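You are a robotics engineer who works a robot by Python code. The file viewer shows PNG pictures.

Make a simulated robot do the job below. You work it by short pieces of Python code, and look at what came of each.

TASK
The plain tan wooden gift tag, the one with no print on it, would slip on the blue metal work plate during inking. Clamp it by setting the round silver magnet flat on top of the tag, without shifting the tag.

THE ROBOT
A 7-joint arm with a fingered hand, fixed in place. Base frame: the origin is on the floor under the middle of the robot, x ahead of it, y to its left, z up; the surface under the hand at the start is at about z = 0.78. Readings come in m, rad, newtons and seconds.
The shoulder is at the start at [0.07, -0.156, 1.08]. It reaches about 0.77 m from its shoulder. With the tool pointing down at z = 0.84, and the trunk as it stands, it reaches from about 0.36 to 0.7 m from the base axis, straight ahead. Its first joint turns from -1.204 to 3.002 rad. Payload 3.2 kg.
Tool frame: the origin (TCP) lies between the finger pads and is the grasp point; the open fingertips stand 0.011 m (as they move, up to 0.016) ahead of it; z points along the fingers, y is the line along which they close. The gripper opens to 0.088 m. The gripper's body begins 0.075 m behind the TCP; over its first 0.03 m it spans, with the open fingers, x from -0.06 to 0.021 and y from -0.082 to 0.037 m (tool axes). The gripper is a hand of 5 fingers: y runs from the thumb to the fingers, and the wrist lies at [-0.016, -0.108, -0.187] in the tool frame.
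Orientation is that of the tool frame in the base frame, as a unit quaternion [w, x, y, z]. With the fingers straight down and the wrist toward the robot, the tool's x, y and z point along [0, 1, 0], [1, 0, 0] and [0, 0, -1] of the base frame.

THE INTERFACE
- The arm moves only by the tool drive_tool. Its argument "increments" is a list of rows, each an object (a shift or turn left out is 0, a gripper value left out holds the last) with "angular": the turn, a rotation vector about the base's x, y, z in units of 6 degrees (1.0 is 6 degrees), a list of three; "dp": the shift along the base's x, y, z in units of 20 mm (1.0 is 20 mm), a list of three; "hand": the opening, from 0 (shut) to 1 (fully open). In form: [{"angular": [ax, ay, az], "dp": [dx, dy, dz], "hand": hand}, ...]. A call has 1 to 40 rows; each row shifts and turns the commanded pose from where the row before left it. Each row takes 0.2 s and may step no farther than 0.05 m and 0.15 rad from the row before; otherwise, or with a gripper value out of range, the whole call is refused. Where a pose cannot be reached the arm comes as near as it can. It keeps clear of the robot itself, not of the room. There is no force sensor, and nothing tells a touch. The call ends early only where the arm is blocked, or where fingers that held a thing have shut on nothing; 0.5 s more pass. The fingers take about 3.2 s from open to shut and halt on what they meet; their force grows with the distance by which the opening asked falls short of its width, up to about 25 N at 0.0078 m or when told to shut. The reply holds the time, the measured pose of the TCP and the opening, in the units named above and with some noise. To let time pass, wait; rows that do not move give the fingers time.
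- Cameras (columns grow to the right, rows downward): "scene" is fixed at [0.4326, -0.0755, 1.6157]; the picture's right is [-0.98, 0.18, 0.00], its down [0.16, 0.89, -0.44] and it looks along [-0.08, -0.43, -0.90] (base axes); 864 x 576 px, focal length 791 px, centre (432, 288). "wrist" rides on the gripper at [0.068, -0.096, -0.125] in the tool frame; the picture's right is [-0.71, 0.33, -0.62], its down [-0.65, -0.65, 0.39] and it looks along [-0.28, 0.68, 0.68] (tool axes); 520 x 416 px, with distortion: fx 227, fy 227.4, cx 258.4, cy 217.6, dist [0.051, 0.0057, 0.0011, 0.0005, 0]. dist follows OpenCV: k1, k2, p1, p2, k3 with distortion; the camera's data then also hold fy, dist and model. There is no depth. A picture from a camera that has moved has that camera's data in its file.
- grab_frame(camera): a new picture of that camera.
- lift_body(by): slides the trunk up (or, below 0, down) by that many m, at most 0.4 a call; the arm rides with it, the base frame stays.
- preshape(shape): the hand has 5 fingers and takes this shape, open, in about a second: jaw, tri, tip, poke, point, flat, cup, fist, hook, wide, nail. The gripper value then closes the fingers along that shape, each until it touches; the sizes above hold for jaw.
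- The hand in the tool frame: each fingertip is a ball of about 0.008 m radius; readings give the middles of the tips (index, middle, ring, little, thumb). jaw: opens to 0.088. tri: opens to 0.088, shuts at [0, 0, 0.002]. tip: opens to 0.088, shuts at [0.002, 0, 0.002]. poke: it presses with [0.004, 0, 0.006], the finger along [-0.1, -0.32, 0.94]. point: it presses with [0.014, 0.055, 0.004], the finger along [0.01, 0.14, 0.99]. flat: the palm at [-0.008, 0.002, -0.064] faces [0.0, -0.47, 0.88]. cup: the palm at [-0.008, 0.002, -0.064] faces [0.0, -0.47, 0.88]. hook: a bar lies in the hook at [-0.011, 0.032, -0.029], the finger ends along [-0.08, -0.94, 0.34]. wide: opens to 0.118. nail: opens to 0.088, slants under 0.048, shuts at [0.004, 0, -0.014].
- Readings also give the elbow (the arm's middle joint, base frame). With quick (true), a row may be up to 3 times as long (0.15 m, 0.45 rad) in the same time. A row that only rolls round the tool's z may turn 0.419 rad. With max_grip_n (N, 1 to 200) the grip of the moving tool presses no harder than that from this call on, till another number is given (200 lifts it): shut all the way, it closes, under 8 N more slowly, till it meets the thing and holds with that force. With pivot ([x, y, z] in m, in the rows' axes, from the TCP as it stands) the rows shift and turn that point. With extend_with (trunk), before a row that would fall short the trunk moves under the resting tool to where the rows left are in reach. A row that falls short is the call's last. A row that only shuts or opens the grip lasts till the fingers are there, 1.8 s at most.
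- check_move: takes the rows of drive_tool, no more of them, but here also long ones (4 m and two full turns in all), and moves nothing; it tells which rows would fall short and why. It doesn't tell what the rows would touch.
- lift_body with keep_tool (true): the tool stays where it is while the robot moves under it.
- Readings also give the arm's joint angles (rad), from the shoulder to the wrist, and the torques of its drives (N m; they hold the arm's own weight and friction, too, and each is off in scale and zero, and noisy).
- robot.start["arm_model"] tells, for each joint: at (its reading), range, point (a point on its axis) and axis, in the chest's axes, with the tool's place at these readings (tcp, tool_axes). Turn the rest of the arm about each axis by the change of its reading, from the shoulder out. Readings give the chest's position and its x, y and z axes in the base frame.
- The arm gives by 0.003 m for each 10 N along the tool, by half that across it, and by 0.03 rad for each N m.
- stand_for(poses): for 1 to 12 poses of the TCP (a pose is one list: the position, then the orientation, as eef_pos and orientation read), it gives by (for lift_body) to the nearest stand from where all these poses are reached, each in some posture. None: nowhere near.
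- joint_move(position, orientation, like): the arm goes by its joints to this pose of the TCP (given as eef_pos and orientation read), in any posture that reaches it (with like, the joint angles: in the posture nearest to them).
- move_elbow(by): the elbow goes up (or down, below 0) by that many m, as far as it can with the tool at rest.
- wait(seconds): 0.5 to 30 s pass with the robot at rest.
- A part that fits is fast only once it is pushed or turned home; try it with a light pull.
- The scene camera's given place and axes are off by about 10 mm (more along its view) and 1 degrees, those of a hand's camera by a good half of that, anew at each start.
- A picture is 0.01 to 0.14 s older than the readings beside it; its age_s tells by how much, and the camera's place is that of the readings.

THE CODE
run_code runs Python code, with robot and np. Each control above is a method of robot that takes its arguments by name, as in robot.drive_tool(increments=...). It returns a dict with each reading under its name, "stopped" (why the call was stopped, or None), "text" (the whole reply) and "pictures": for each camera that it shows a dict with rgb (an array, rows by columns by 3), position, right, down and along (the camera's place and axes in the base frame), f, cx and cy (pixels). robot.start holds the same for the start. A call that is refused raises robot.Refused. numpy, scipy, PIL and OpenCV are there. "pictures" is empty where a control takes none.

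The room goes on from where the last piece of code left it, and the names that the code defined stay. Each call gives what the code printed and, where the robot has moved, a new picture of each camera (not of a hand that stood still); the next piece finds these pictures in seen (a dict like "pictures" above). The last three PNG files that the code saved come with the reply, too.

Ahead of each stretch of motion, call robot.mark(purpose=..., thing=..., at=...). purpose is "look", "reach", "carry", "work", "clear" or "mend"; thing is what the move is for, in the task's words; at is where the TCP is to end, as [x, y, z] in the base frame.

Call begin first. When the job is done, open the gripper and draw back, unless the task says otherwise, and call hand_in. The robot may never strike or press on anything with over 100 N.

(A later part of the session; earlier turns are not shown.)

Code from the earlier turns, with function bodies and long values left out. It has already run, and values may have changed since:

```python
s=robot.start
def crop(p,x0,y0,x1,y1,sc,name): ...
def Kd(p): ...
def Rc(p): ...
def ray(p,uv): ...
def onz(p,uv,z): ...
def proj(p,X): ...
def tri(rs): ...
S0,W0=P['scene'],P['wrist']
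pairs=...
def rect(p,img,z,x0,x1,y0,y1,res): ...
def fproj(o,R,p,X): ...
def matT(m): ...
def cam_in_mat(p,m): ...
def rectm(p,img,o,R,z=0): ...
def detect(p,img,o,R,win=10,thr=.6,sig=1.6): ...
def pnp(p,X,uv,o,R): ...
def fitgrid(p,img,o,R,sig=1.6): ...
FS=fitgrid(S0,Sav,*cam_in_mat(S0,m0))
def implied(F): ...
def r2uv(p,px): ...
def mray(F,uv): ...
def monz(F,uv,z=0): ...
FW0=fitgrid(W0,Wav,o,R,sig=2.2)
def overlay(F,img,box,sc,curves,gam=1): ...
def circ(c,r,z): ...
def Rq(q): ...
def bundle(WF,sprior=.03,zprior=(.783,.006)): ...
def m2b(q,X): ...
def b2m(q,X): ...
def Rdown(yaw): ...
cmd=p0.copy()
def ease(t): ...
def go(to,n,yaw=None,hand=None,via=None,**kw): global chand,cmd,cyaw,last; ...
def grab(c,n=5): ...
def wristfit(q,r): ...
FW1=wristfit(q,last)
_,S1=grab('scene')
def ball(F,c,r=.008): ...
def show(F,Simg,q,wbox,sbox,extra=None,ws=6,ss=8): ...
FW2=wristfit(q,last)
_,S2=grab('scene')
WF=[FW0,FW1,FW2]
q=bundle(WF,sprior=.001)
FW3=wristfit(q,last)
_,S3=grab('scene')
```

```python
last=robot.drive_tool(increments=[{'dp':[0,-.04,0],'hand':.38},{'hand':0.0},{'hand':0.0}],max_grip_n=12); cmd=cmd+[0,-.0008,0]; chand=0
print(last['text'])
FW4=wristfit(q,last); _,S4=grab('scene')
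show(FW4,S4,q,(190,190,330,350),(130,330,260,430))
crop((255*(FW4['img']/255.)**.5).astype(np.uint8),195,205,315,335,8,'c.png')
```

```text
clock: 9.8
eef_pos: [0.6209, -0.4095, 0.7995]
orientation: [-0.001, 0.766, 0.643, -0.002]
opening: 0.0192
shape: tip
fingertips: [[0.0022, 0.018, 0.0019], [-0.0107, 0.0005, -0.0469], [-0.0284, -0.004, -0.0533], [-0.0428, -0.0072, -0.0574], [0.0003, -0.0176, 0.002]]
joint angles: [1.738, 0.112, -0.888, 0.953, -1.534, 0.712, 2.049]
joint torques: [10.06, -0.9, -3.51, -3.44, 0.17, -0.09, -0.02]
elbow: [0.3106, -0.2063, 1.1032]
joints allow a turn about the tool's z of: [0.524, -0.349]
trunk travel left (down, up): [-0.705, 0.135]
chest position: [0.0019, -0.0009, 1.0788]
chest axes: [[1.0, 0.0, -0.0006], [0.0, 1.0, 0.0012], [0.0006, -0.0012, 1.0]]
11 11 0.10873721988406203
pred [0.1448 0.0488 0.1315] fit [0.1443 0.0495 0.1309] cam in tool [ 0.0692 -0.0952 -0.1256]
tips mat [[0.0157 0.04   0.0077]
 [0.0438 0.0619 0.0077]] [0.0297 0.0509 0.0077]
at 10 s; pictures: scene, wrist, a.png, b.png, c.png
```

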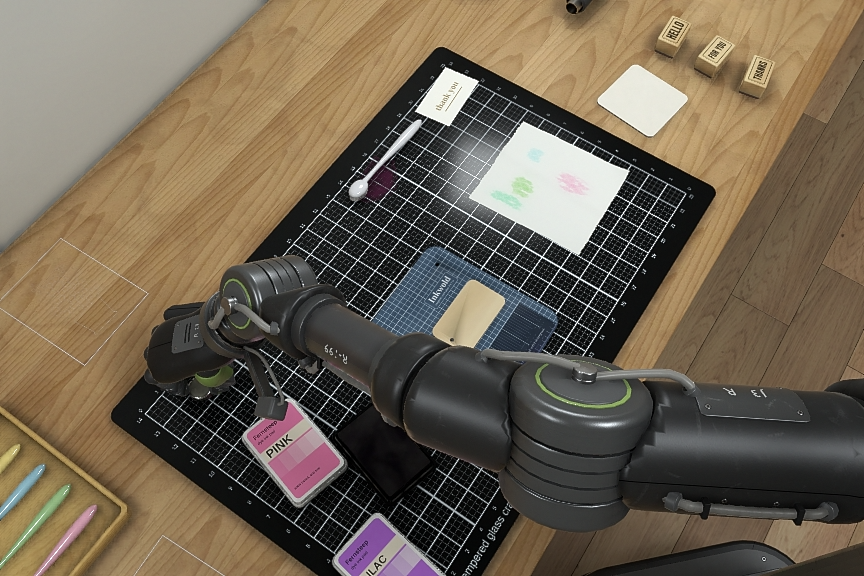

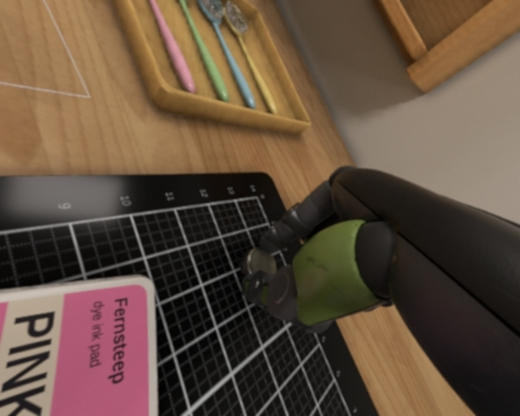

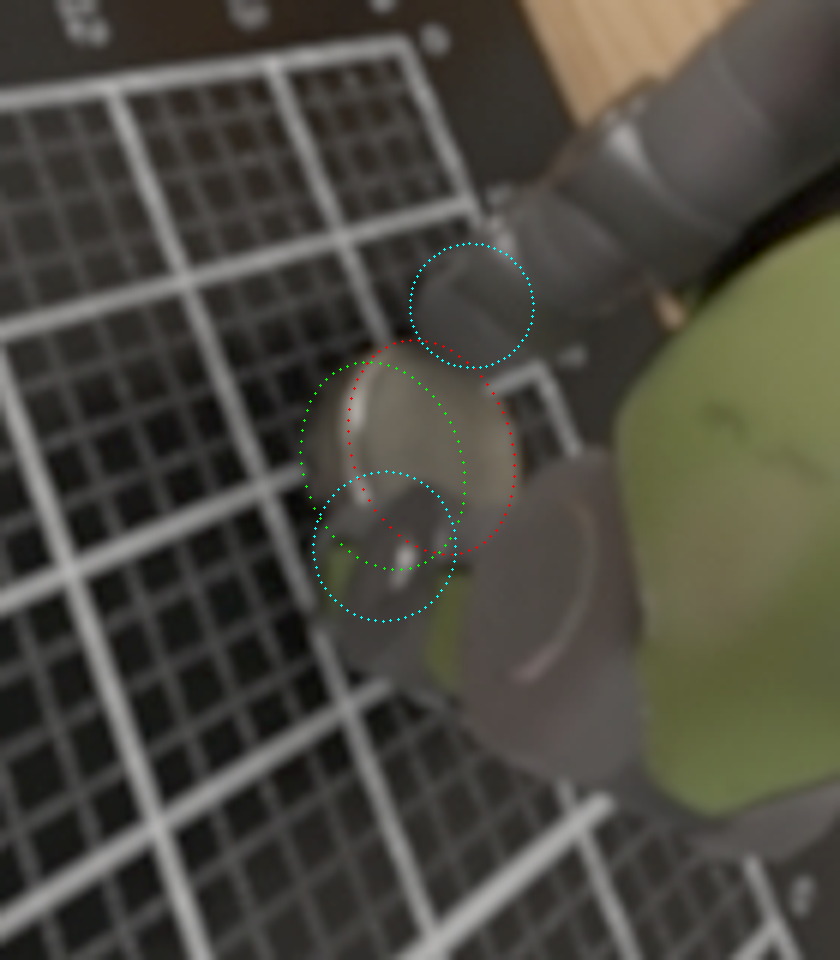

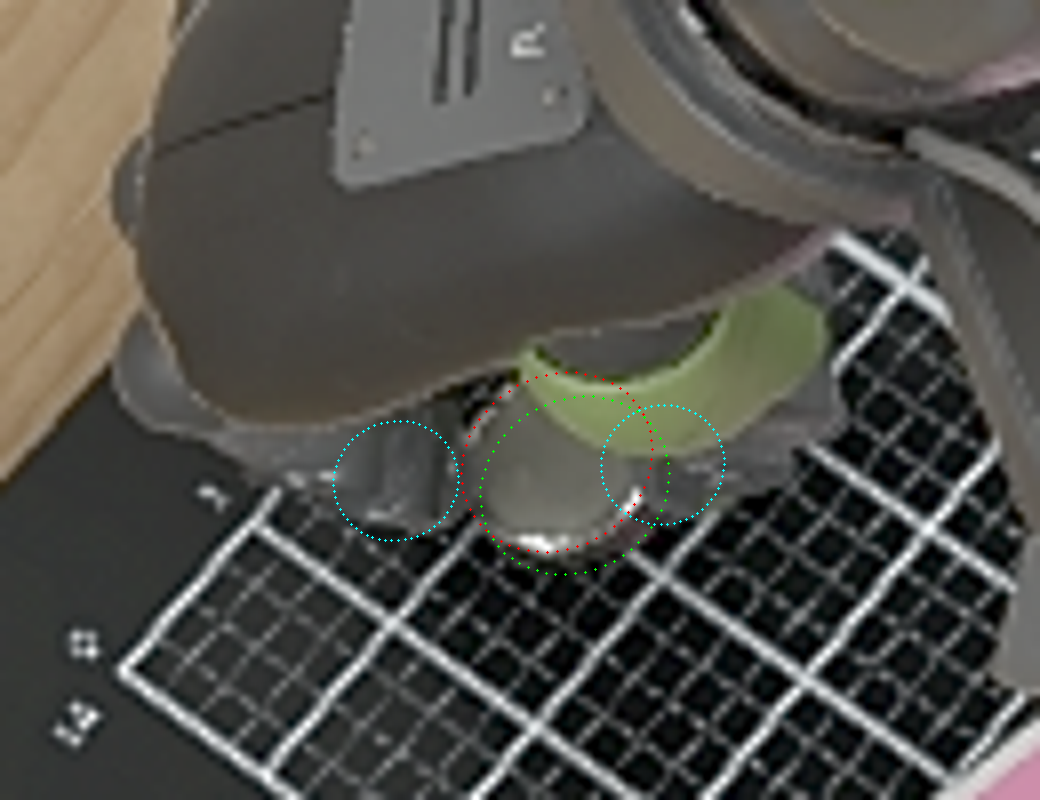

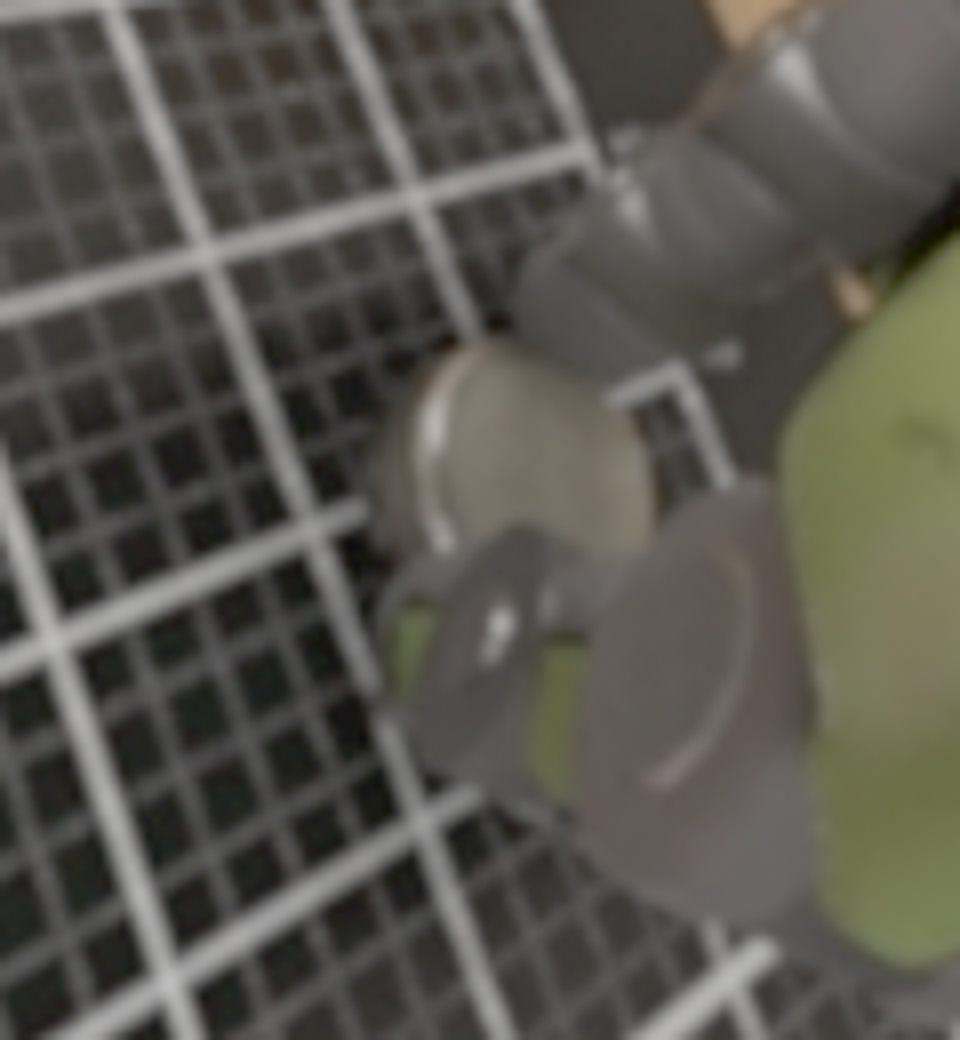

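```python
robot.mark(purpose='mend',thing='round silver magnet',at=[0.622,-0.411,0.7935])
last=robot.drive_tool(increments=[{'hand':.38},{'dp':[0,.01,-.1]},{'dp':[0,.01,-.075]}]); cmd=cmd+[0,.0004,-.0035]; chand=.38
print(last['text'])
FW5=wristfit(q,last); _,S5=grab('scene')
show(FW5,S5,q,(190,190,330,350),(130,330,260,430))
crop((255*(FW5['img']/255.)**.5).astype(np.uint8),195,205,315,335,8,'c.png')
```

```text
clock: 11.9
eef_pos: [0.6214, -0.4081, 0.7984]
orientation: [-0.001, 0.766, 0.643, -0.002]
opening: 0.0313
shape: tip
fingertips: [[0.0013, 0.0217, 0.0017], [-0.0095, -0.0006, -0.0402], [-0.0281, -0.0043, -0.0486], [-0.0415, -0.0076, -0.0541], [0.0, -0.0256, 0.0028]]
joint angles: [1.733, 0.113, -0.887, 0.949, -1.534, 0.71, 2.051]
joint torques: [9.82, -0.71, -3.5, -3.98, 0.31, -0.05, 0.05]
elbow: [0.3164, -0.2029, 1.1008]
joints allow a turn about the tool's z of: [0.524, -0.349]
trunk travel left (down, up): [-0.705, 0.135]
chest position: [0.0001, -0.0012, 1.0798]
chest axes: [[1.0, -0.0001, -0.0004], [0.0001, 1.0, 0.0012], [0.0004, -0.0012, 1.0]]
10 10 0.10992162239623907
pred [0.1448 0.0492 0.1293] fit [0.1446 0.0494 0.1292] cam in tool [ 0.0674 -0.0957 -0.1245]
tips mat [[0.0127 0.0373 0.0068]
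 [0.0508 0.0654 0.0059]] [0.0318 0.0513 0.0063]
at 12 s; pictures: scene, wrist, a.png, b.png, c.png
```

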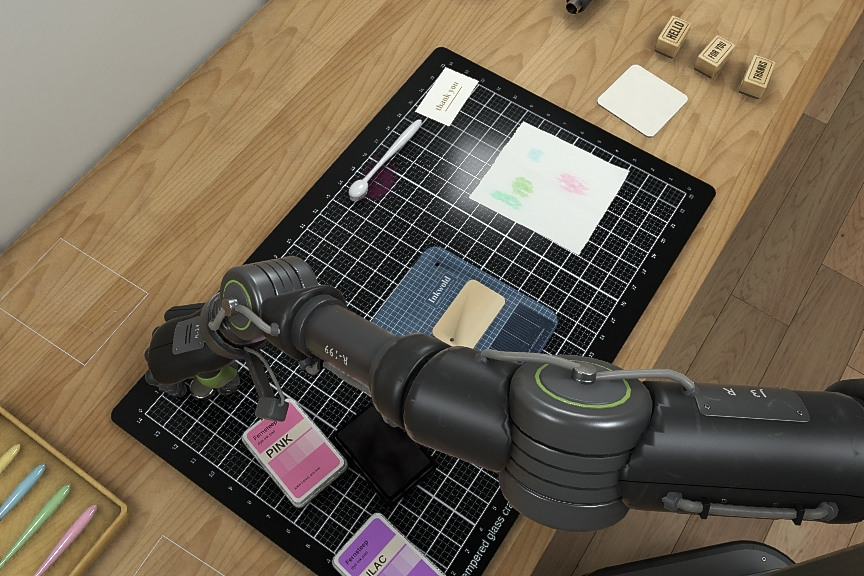

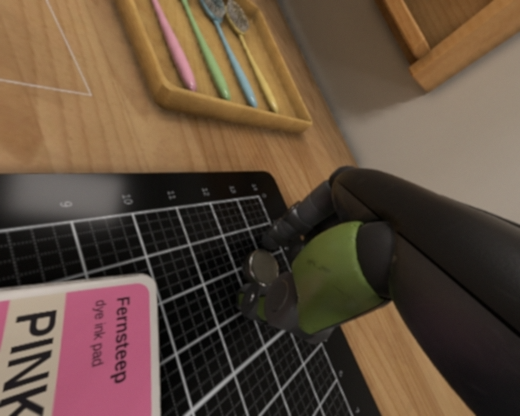

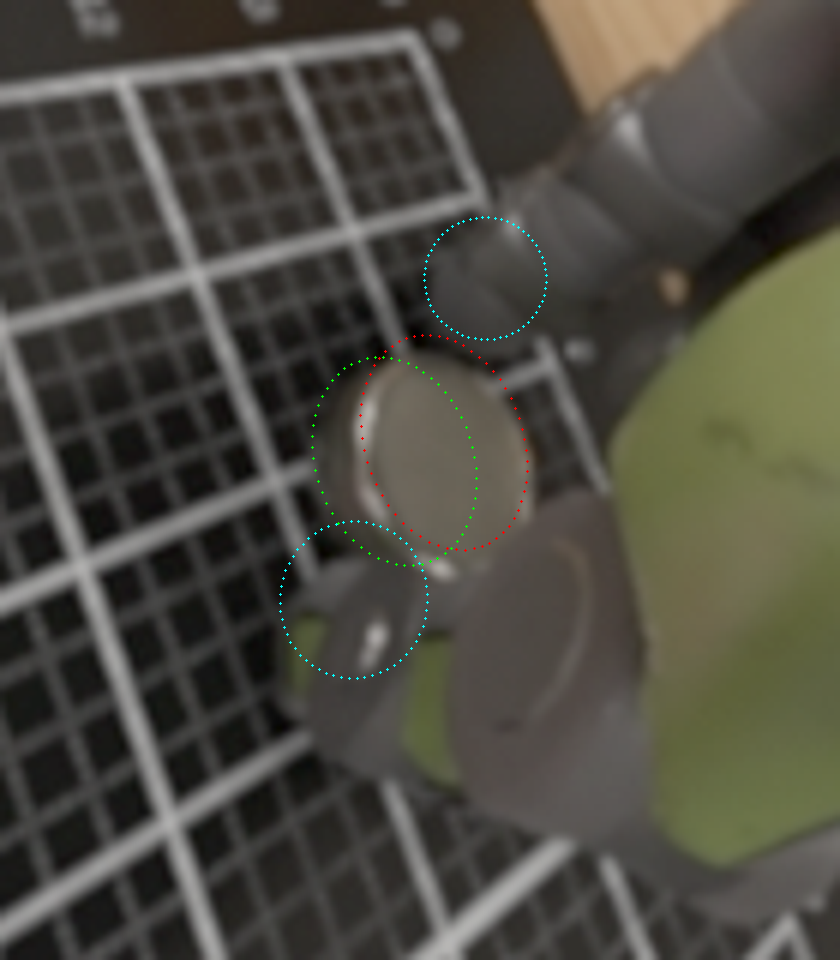

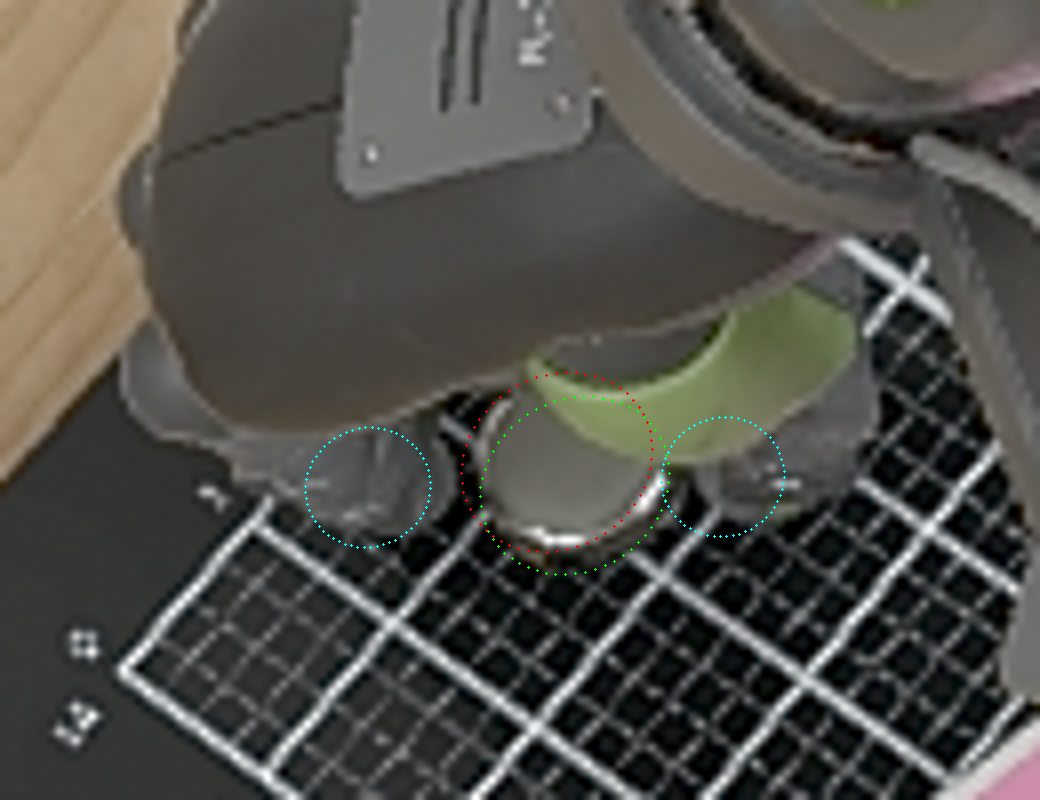

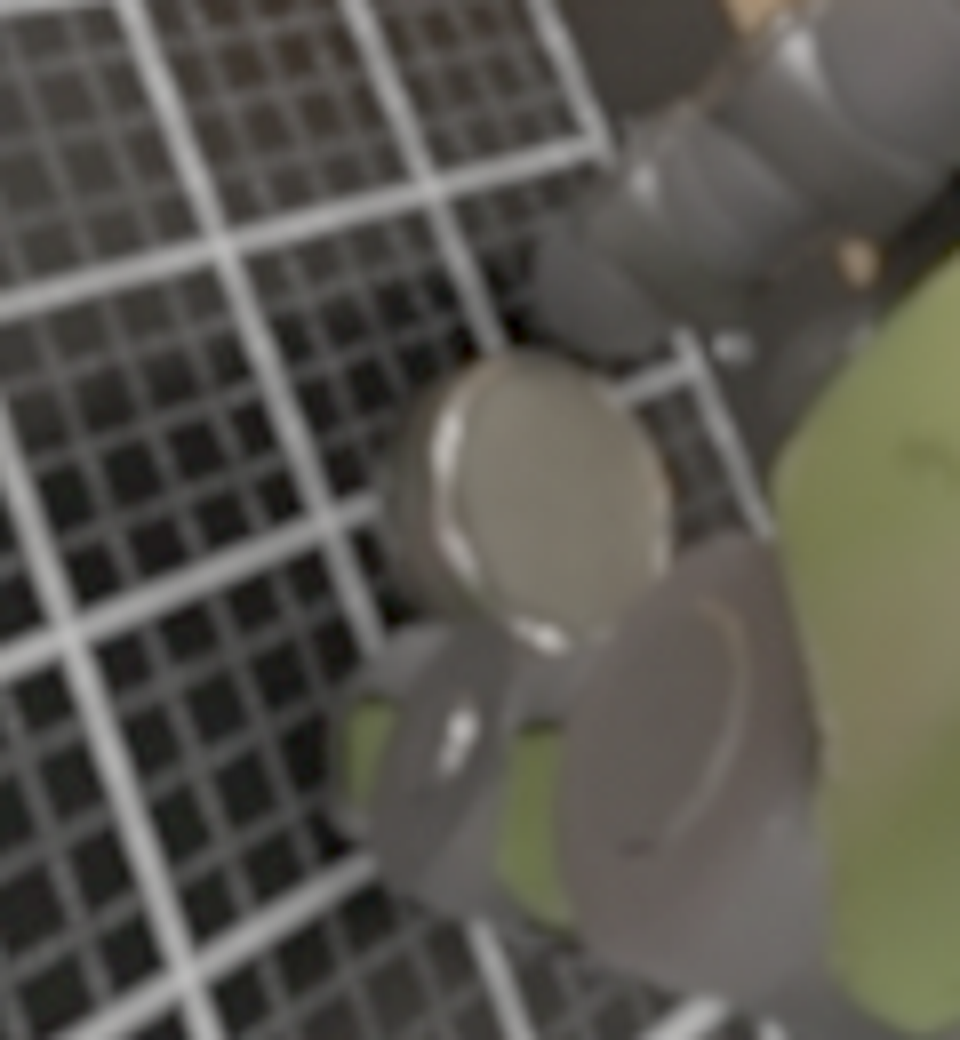

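```python
robot.mark(purpose='reach',thing='round silver magnet',at=[0.622,-0.410,0.798])
last=robot.drive_tool(increments=[{'hand':0.0},{'hand':0.0}],max_grip_n=10); chand=0
print(last['text'])
FW6=wristfit(q,last); _,S6=grab('scene')
show(FW6,S6,q,(190,190,330,350),(130,330,260,430))
crop((255*(FW6['img']/255.)**.5).astype(np.uint8),195,205,315,335,8,'c.png')
```

```text
clock: 13.5
eef_pos: [0.6212, -0.4076, 0.7987]
orientation: [-0.001, 0.766, 0.643, -0.002]
opening: 0.0157
shape: tip
fingertips: [[0.0026, 0.0125, 0.0023], [-0.0099, 0.0, -0.0471], [-0.0284, -0.0045, -0.0518], [-0.0412, -0.0069, -0.0574], [-0.0005, -0.0228, 0.0028]]
joint angles: [1.731, 0.113, -0.887, 0.948, -1.536, 0.71, 2.053]
joint torques: [9.74, -1.09, -3.04, -3.5, 0.37, -0.21, -0.05]
elbow: [0.3164, -0.2061, 1.1011]
joints allow a turn about the tool's z of: [0.524, -0.349]
trunk travel left (down, up): [-0.705, 0.135]
chest position: [-0.0004, -0.001, 1.0797]
chest axes: [[1.0, 0.0, 0.0], [0.0, 1.0, 0.0009], [0.0, -0.0009, 1.0]]
10 10 0.12149702538461436
pred [0.1453 0.0491 0.1296] fit [0.145  0.0493 0.1295] cam in tool [ 0.0673 -0.0957 -0.1245]
tips mat [[0.0215 0.0412 0.0065]
 [0.0487 0.064  0.0061]] [0.0351 0.0526 0.0063]
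at 13 s; pictures: scene, wrist, a.png, b.png, c.png
```

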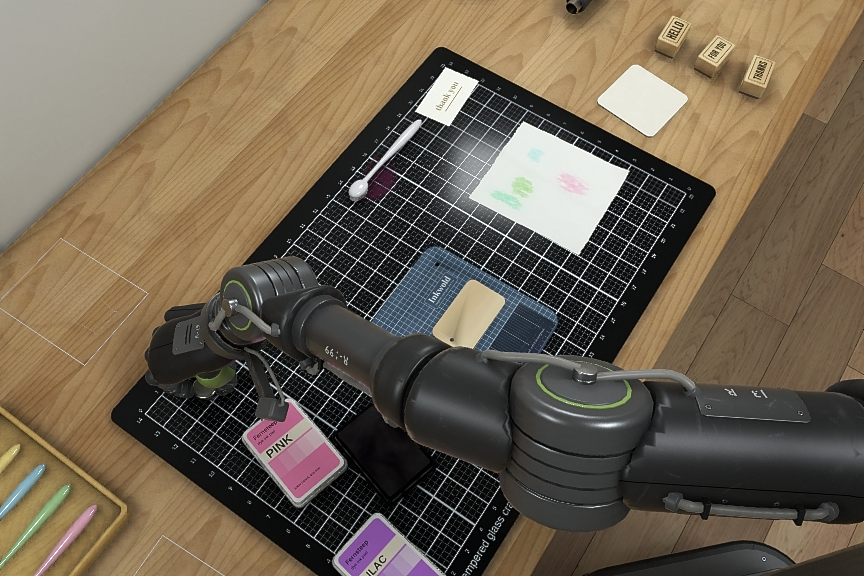

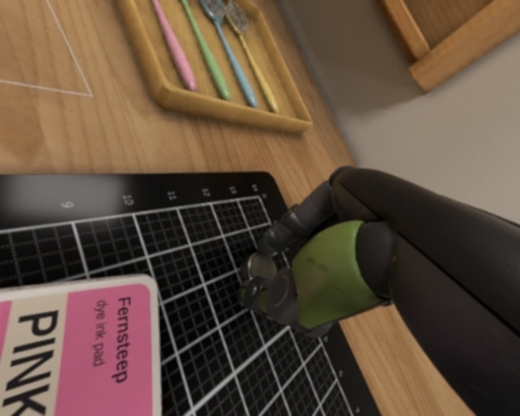

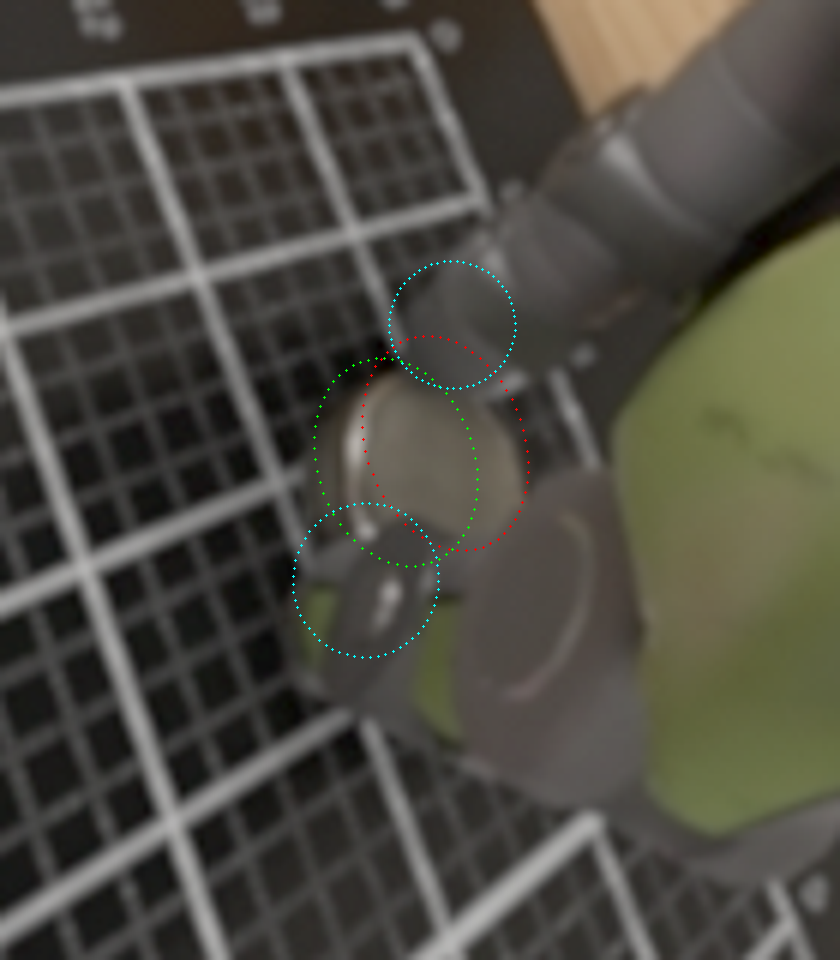

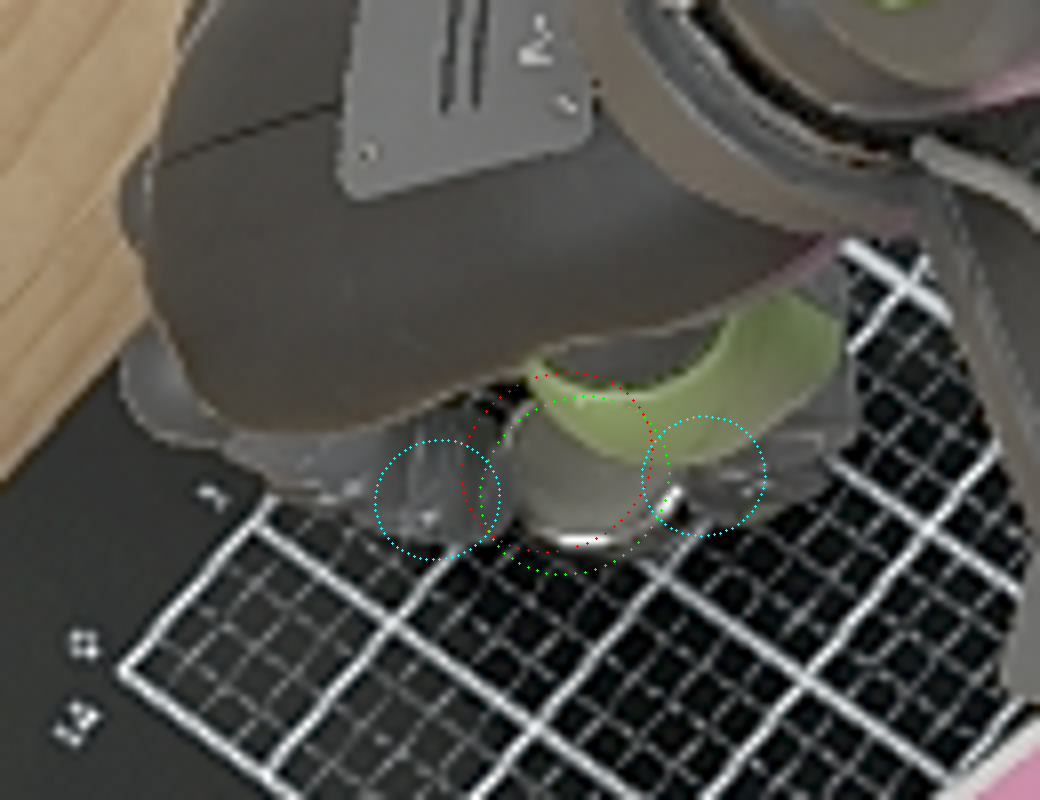

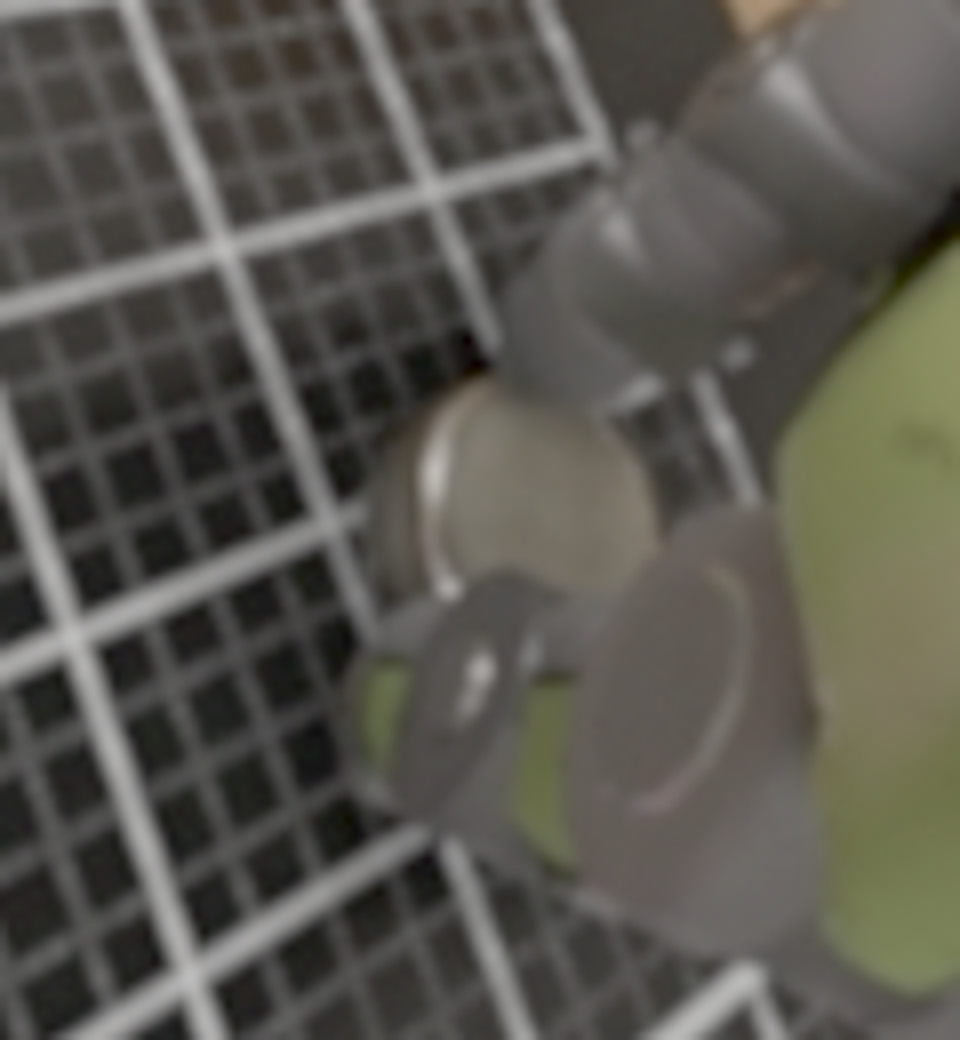

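```python
robot.mark(purpose='carry',thing='round silver magnet',at=[0.319,-0.443,0.804])
last=robot.drive_tool(increments=[{'dp':[0,0,d/20]} for d in (3,4,6,8,8,6)]); cmd=cmd+[0,0,.035]
print(last['text'])
FW7=wristfit(q,last); _,S7=grab('scene')
crop((255*(S7/255.)**.6).astype(np.uint8),130,320,260,420,8,'b.png')
crop((255*(FW7['img']/255.)**.5).astype(np.uint8),195,205,315,335,8,'c.png')
```

```text
clock: 14.8
eef_pos: [0.6211, -0.4091, 0.8199]
orientation: [-0.001, 0.766, 0.643, -0.002]
opening: 0.0002
shape: tip
fingertips: [[0.0036, 0.0038, 0.0004], [-0.0101, -0.0008, -0.0456], [-0.0284, -0.0045, -0.0518], [-0.0416, -0.0075, -0.057], [0.0006, -0.0101, 0.0019]]
joint angles: [1.782, 0.091, -0.909, 0.99, -1.552, 0.738, 2.063]
joint torques: [10.87, -1.07, -4.14, -4.73, 0.41, -0.17, 0.08]
elbow: [0.3104, -0.2007, 1.1179]
joints allow a turn about the tool's z of: [0.524, -0.524]
trunk travel left (down, up): [-0.705, 0.135]
chest position: [0.0004, -0.0021, 1.0797]
chest axes: [[1.0, 0.0, -0.0009], [0.0, 1.0, 0.0014], [0.0009, -0.0014, 1.0]]
stopped in row 5: the held thing left the tool; the commanded pose is now the measured one
13 13 0.09930963678190165
pred [0.1449 0.05   0.1496] fit [0.1451 0.05   0.1499] cam in tool [ 0.0679 -0.096  -0.1233]
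at 15 s; pictures: scene, wrist, b.png, c.png
```

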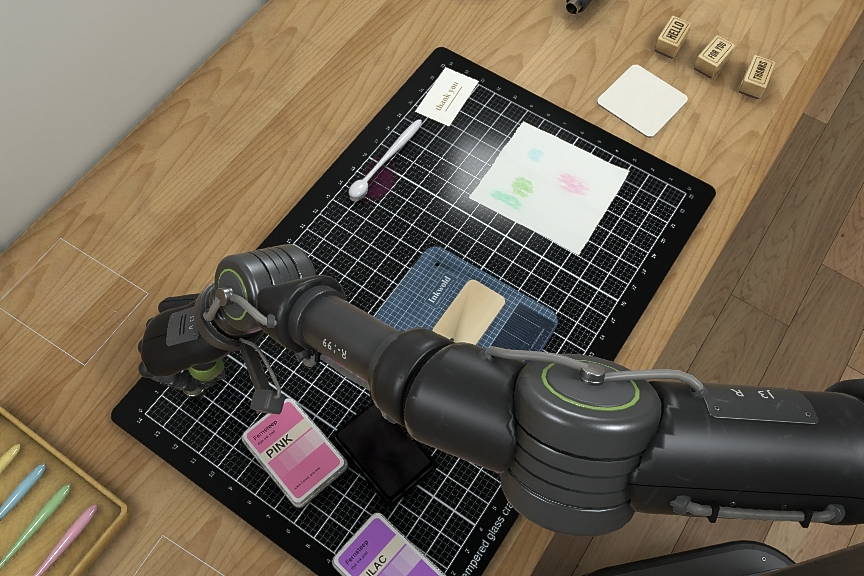

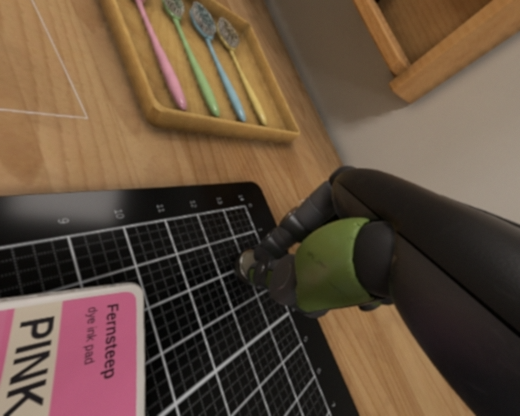

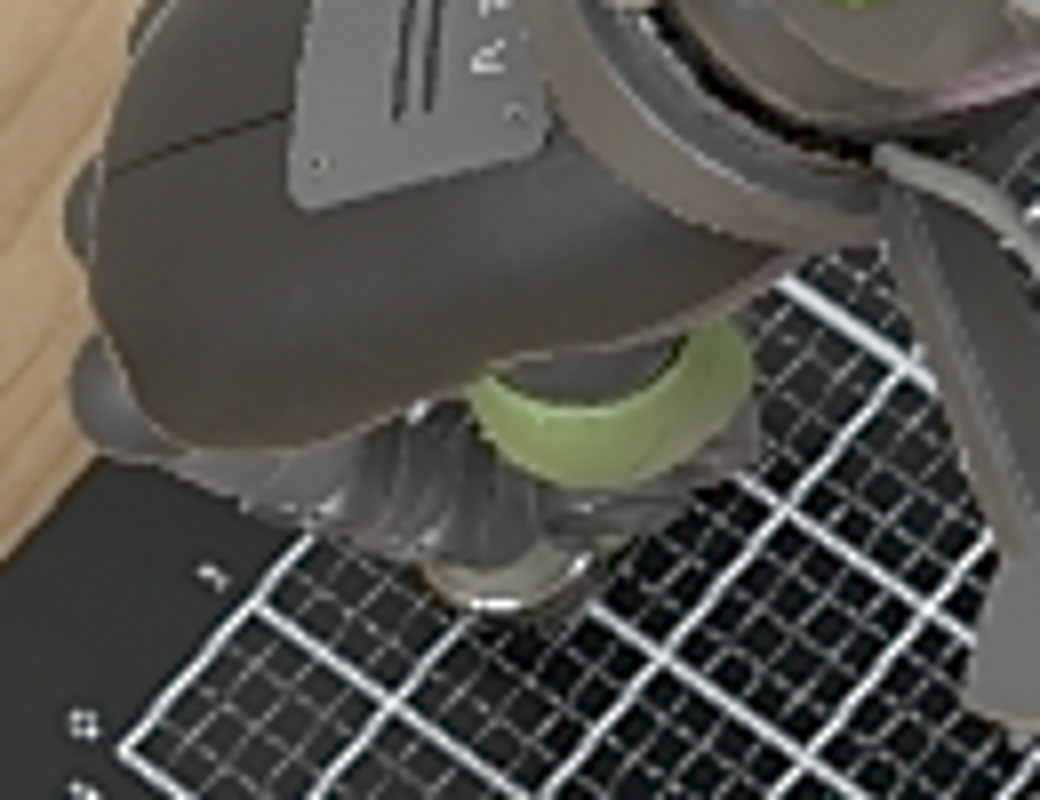

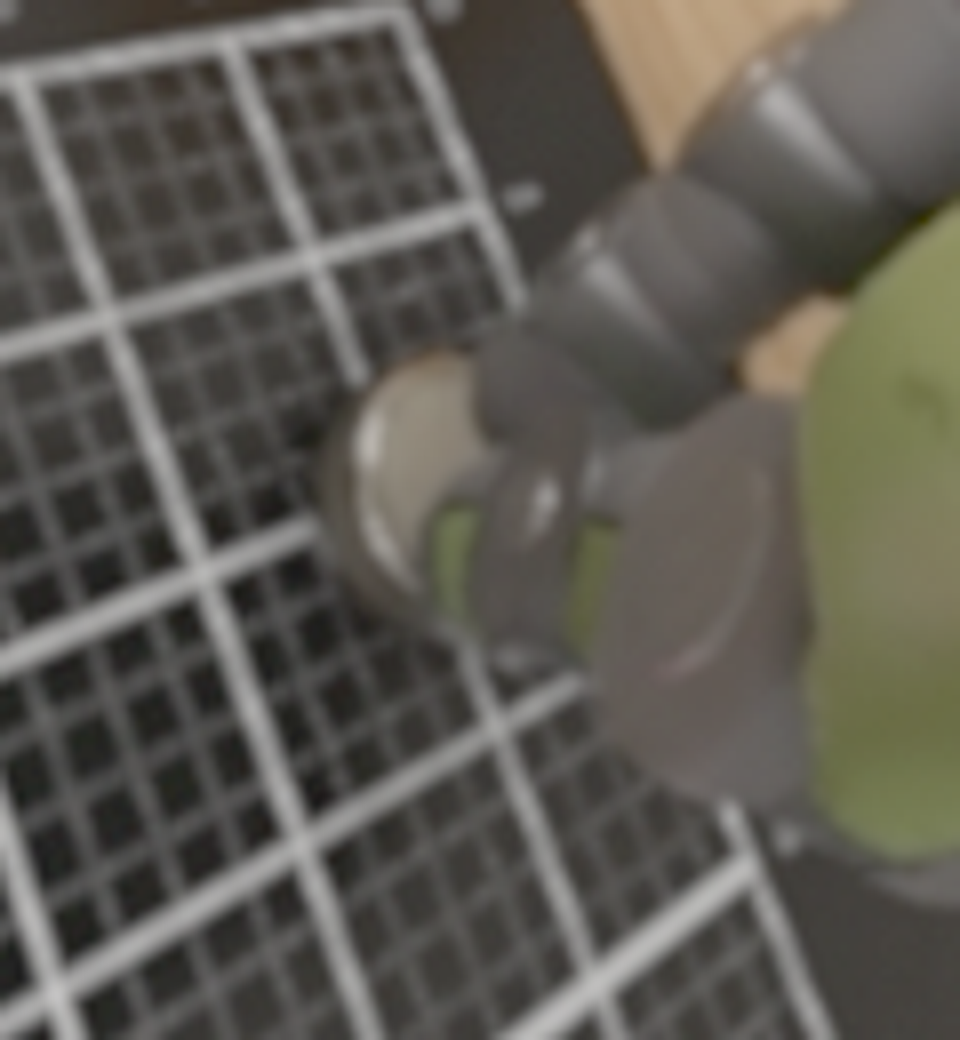

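```python
cmd=np.array(last['eef_pos'])
robot.mark(purpose='mend',thing='round silver magnet',at=[0.625,-0.409,0.797])
r=robot.preshape(shape='nail'); print(r['text'])
_,S8a=grab('scene')
last=robot.drive_tool(increments=[{'hand':.42}]); chand=.42
print(last['text'])
FW8=wristfit(q,last); _,S8=grab('scene')
show(FW8,S8,q,(190,190,330,350),(130,330,260,430))
crop((255*(FW8['img']/255.)**.5).astype(np.uint8),195,205,315,335,8,'c.png')
```

```text
clock: 15.7
eef_pos: [0.6213, -0.4092, 0.8196]
orientation: [-0.001, 0.766, 0.643, -0.002]
opening: 0.0832
shape: nail
fingertips: [[0.0011, 0.046, 0.0], [-0.0096, -0.0002, -0.0407], [-0.0272, -0.0049, -0.0478], [-0.042, -0.0073, -0.0535], [-0.0002, -0.0481, 0.0045]]
joint angles: [1.782, 0.093, -0.909, 0.988, -1.552, 0.738, 2.063]
joint torques: [11.61, -1.08, -4.14, -4.36, 0.49, -0.2, 0.02]
elbow: [0.3104, -0.2007, 1.1179]
trunk travel left (down, up): [-0.705, 0.135]
chest position: [0.0005, -0.0023, 1.0797]
chest axes: [[1.0, 0.0, -0.0011], [0.0, 1.0, 0.0015], [0.0011, -0.0015, 1.0]]
clock: 17.4
eef_pos: [0.6213, -0.4092, 0.8196]
orientation: [-0.001, 0.766, 0.643, -0.002]
opening: 0.0365
shape: nail
fingertips: [[0.003, 0.0262, -0.0142], [-0.0097, -0.0004, -0.0398], [-0.0277, -0.0051, -0.0469], [-0.042, -0.0073, -0.0535], [0.0013, -0.0271, -0.0133]]
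joint angles: [1.782, 0.093, -0.909, 0.988, -1.552, 0.738, 2.063]
joint torques: [11.36, -1.16, -3.96, -4.1, 0.5, -0.2, 0.01]
elbow: [0.3104, -0.2007, 1.1179]
joints allow a turn about the tool's z of: [0.524, -0.524]
trunk travel left (down, up): [-0.705, 0.135]
chest position: [0.0005, -0.0023, 1.0797]
chest axes: [[1.0, 0.0, -0.0011], [0.0, 1.0, 0.0015], [0.0011, -0.0015, 1.0]]
12 12 0.1432100739825781
pred [0.1447 0.0499 0.1493] fit [0.1449 0.0499 0.1495] cam in tool [ 0.0679 -0.096  -0.1233]
tips mat [[0.0093 0.0341 0.0439]
 [0.052  0.066  0.0432]] [0.0307 0.05   0.0435]
at 17 s; pictures: scene, wrist, a.png, b.png, c.png
```

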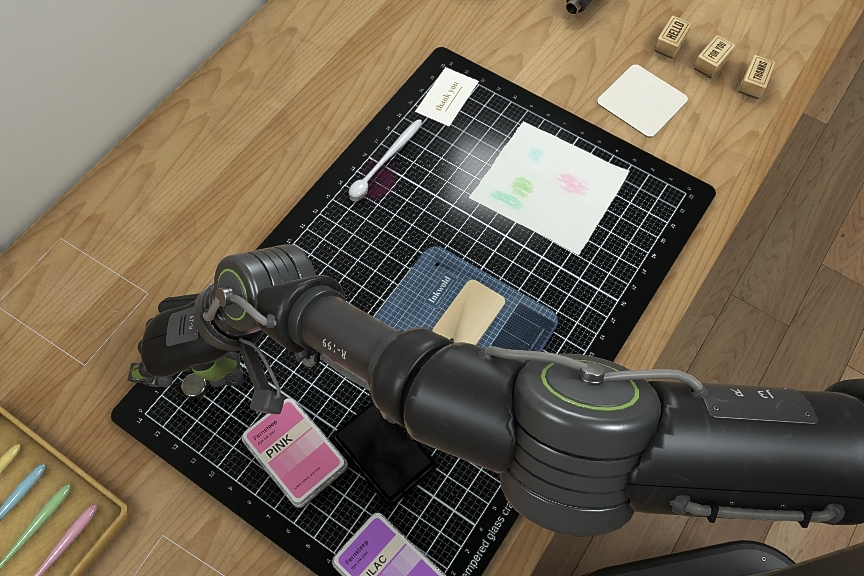

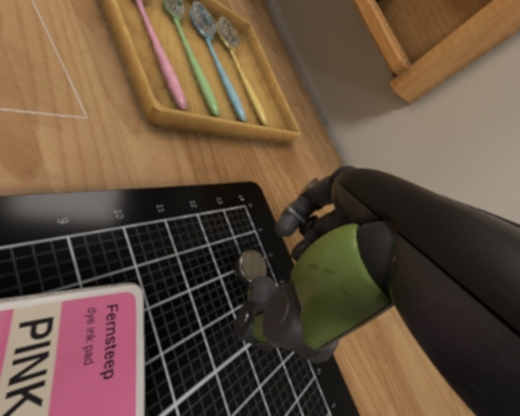

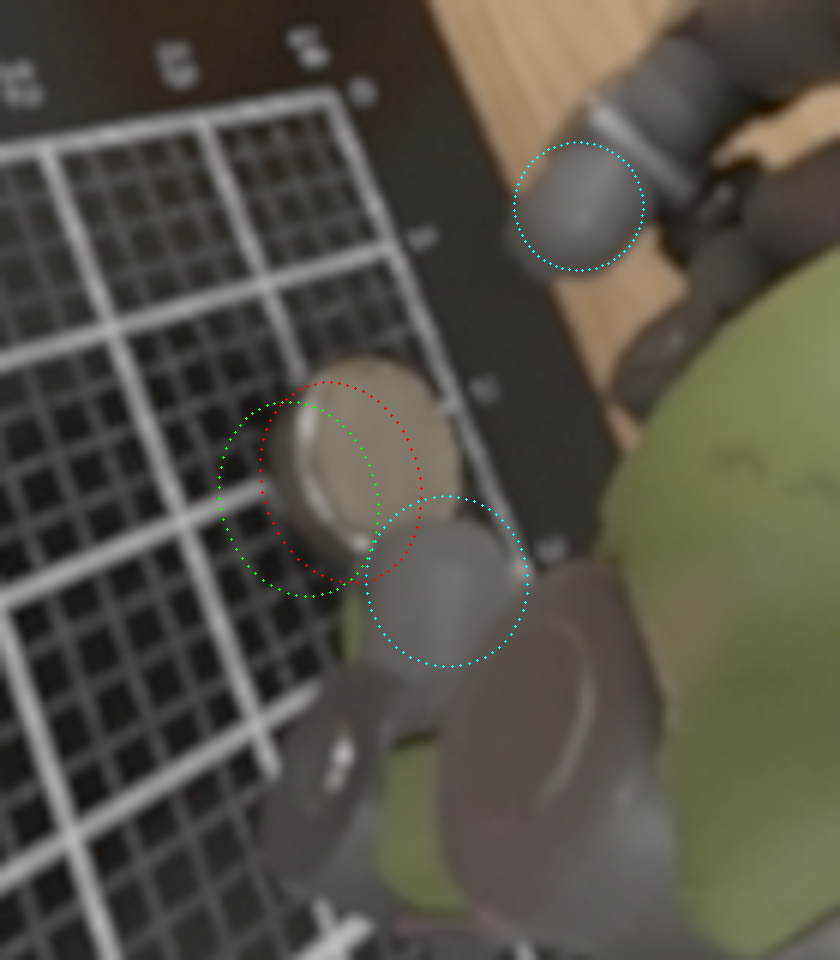

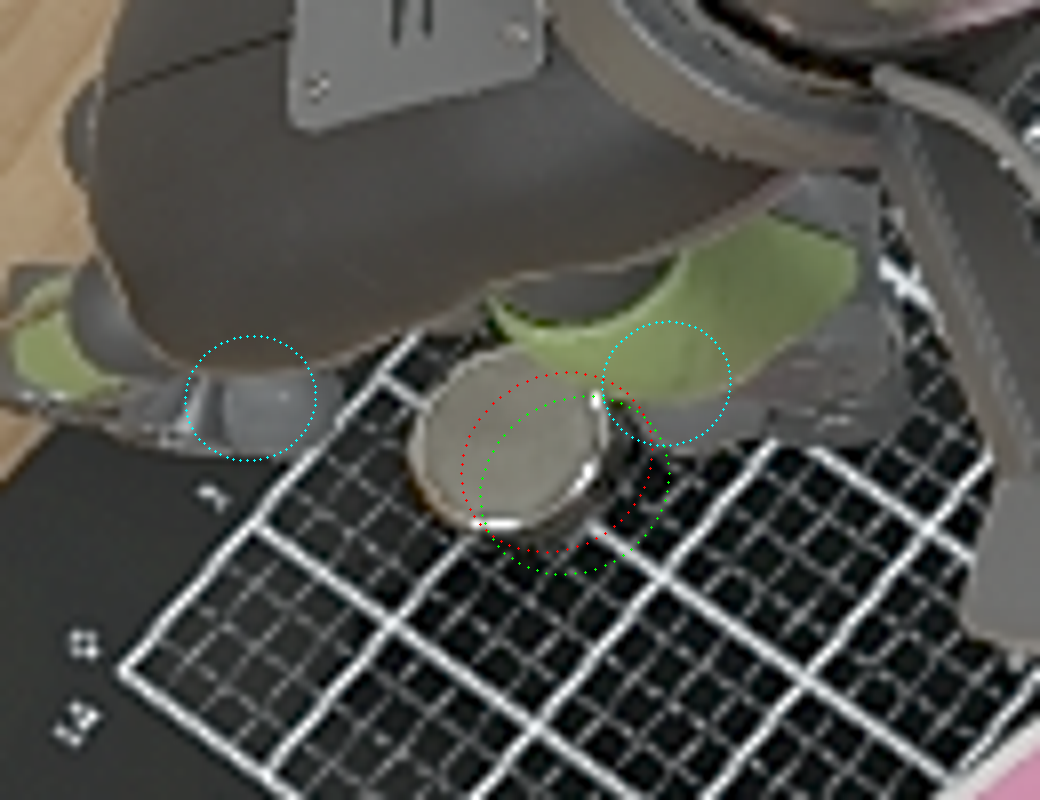

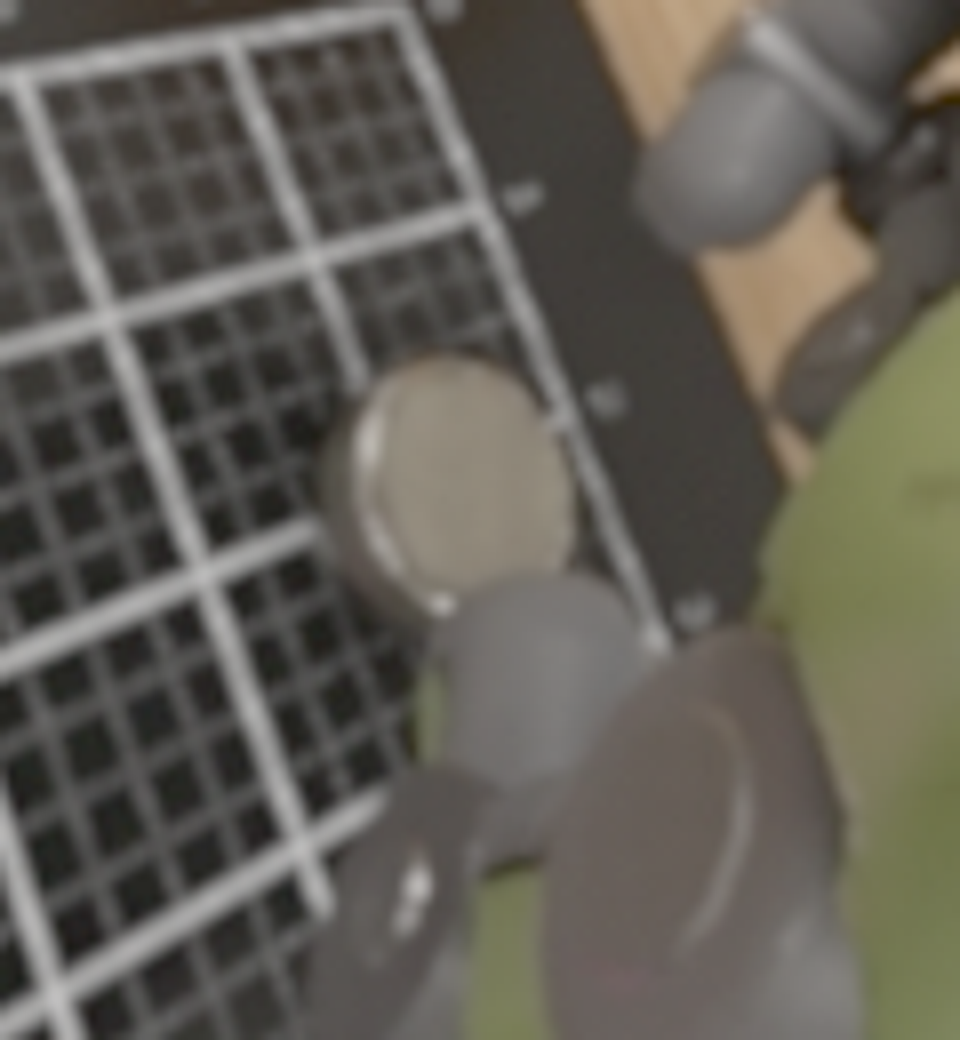

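```python
a=(130+508/8-.5,330+437/8-.5); b=(190+378/6-.5,190+456/6-.5)
print(tri([mray(FS,a),mray(FW8,b)]),monz(FS,a,.0087),monz(FW8,b,.0087))
magm=(monz(FS,a,.0087)+monz(FW8,b,.0087))/2; magm[2]=0
d=matT(q[:4])[0]@(magm-np.array([.0335,.0523,0])); print(d)
r=go(cmd+d+[0,0,-.0355],7,via=[cmd+d+[0,0,-.006],cmd+d+[0,0,-.02]])
FW9=wristfit(q,last); _,S9=grab('scene')
show(FW9,S9,q,(190,190,330,350),(130,330,260,430))
crop((255*(FW9['img']/255.)**.5).astype(np.uint8),210,195,330,325,8,'c.png')
```

```text
(array([0.0235, 0.0532, 0.0069]), [np.float64(8.448264550731635e-05), np.float64(8.448264550731975e-05)]) [0.0243 0.053  0.0087] [0.0251 0.053  0.0087]
[ 0.0057 -0.0067  0.    ]
clock: 19.2
eef_pos: [0.6267, -0.4157, 0.7836]
orientation: [-0.001, 0.766, 0.643, -0.002]
opening: 0.0366
shape: nail
fingertips: [[0.0039, 0.026, -0.0131], [-0.0097, -0.0004, -0.0398], [-0.0277, -0.0051, -0.0469], [-0.042, -0.0073, -0.0535], [0.0013, -0.0271, -0.0133]]
joint angles: [1.662, 0.164, -0.89, 0.836, -1.541, 0.705, 2.096]
joint torques: [11.03, -0.36, -3.74, -4.54, 0.47, -0.19, 0.04]
elbow: [0.3122, -0.2176, 1.0823]
joints allow a turn about the tool's z of: [0.524, -0.349]
trunk travel left (down, up): [-0.705, 0.135]
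chest position: [0.0006, -0.0022, 1.0797]
chest axes: [[1.0, 0.0, -0.0012], [0.0, 1.0, 0.0015], [0.0012, -0.0015, 1.0]]
9 9 0.16458027754202217
pred [0.1364 0.0503 0.1155] fit [0.135  0.0509 0.1151] cam in tool [ 0.0682 -0.0959 -0.1255]
tips mat [[0.0016 0.0342 0.0067]
 [0.0436 0.0668 0.0072]] [0.0226 0.0505 0.007 ]
at 19 s; pictures: scene, wrist, a.png, b.png, c.png
```

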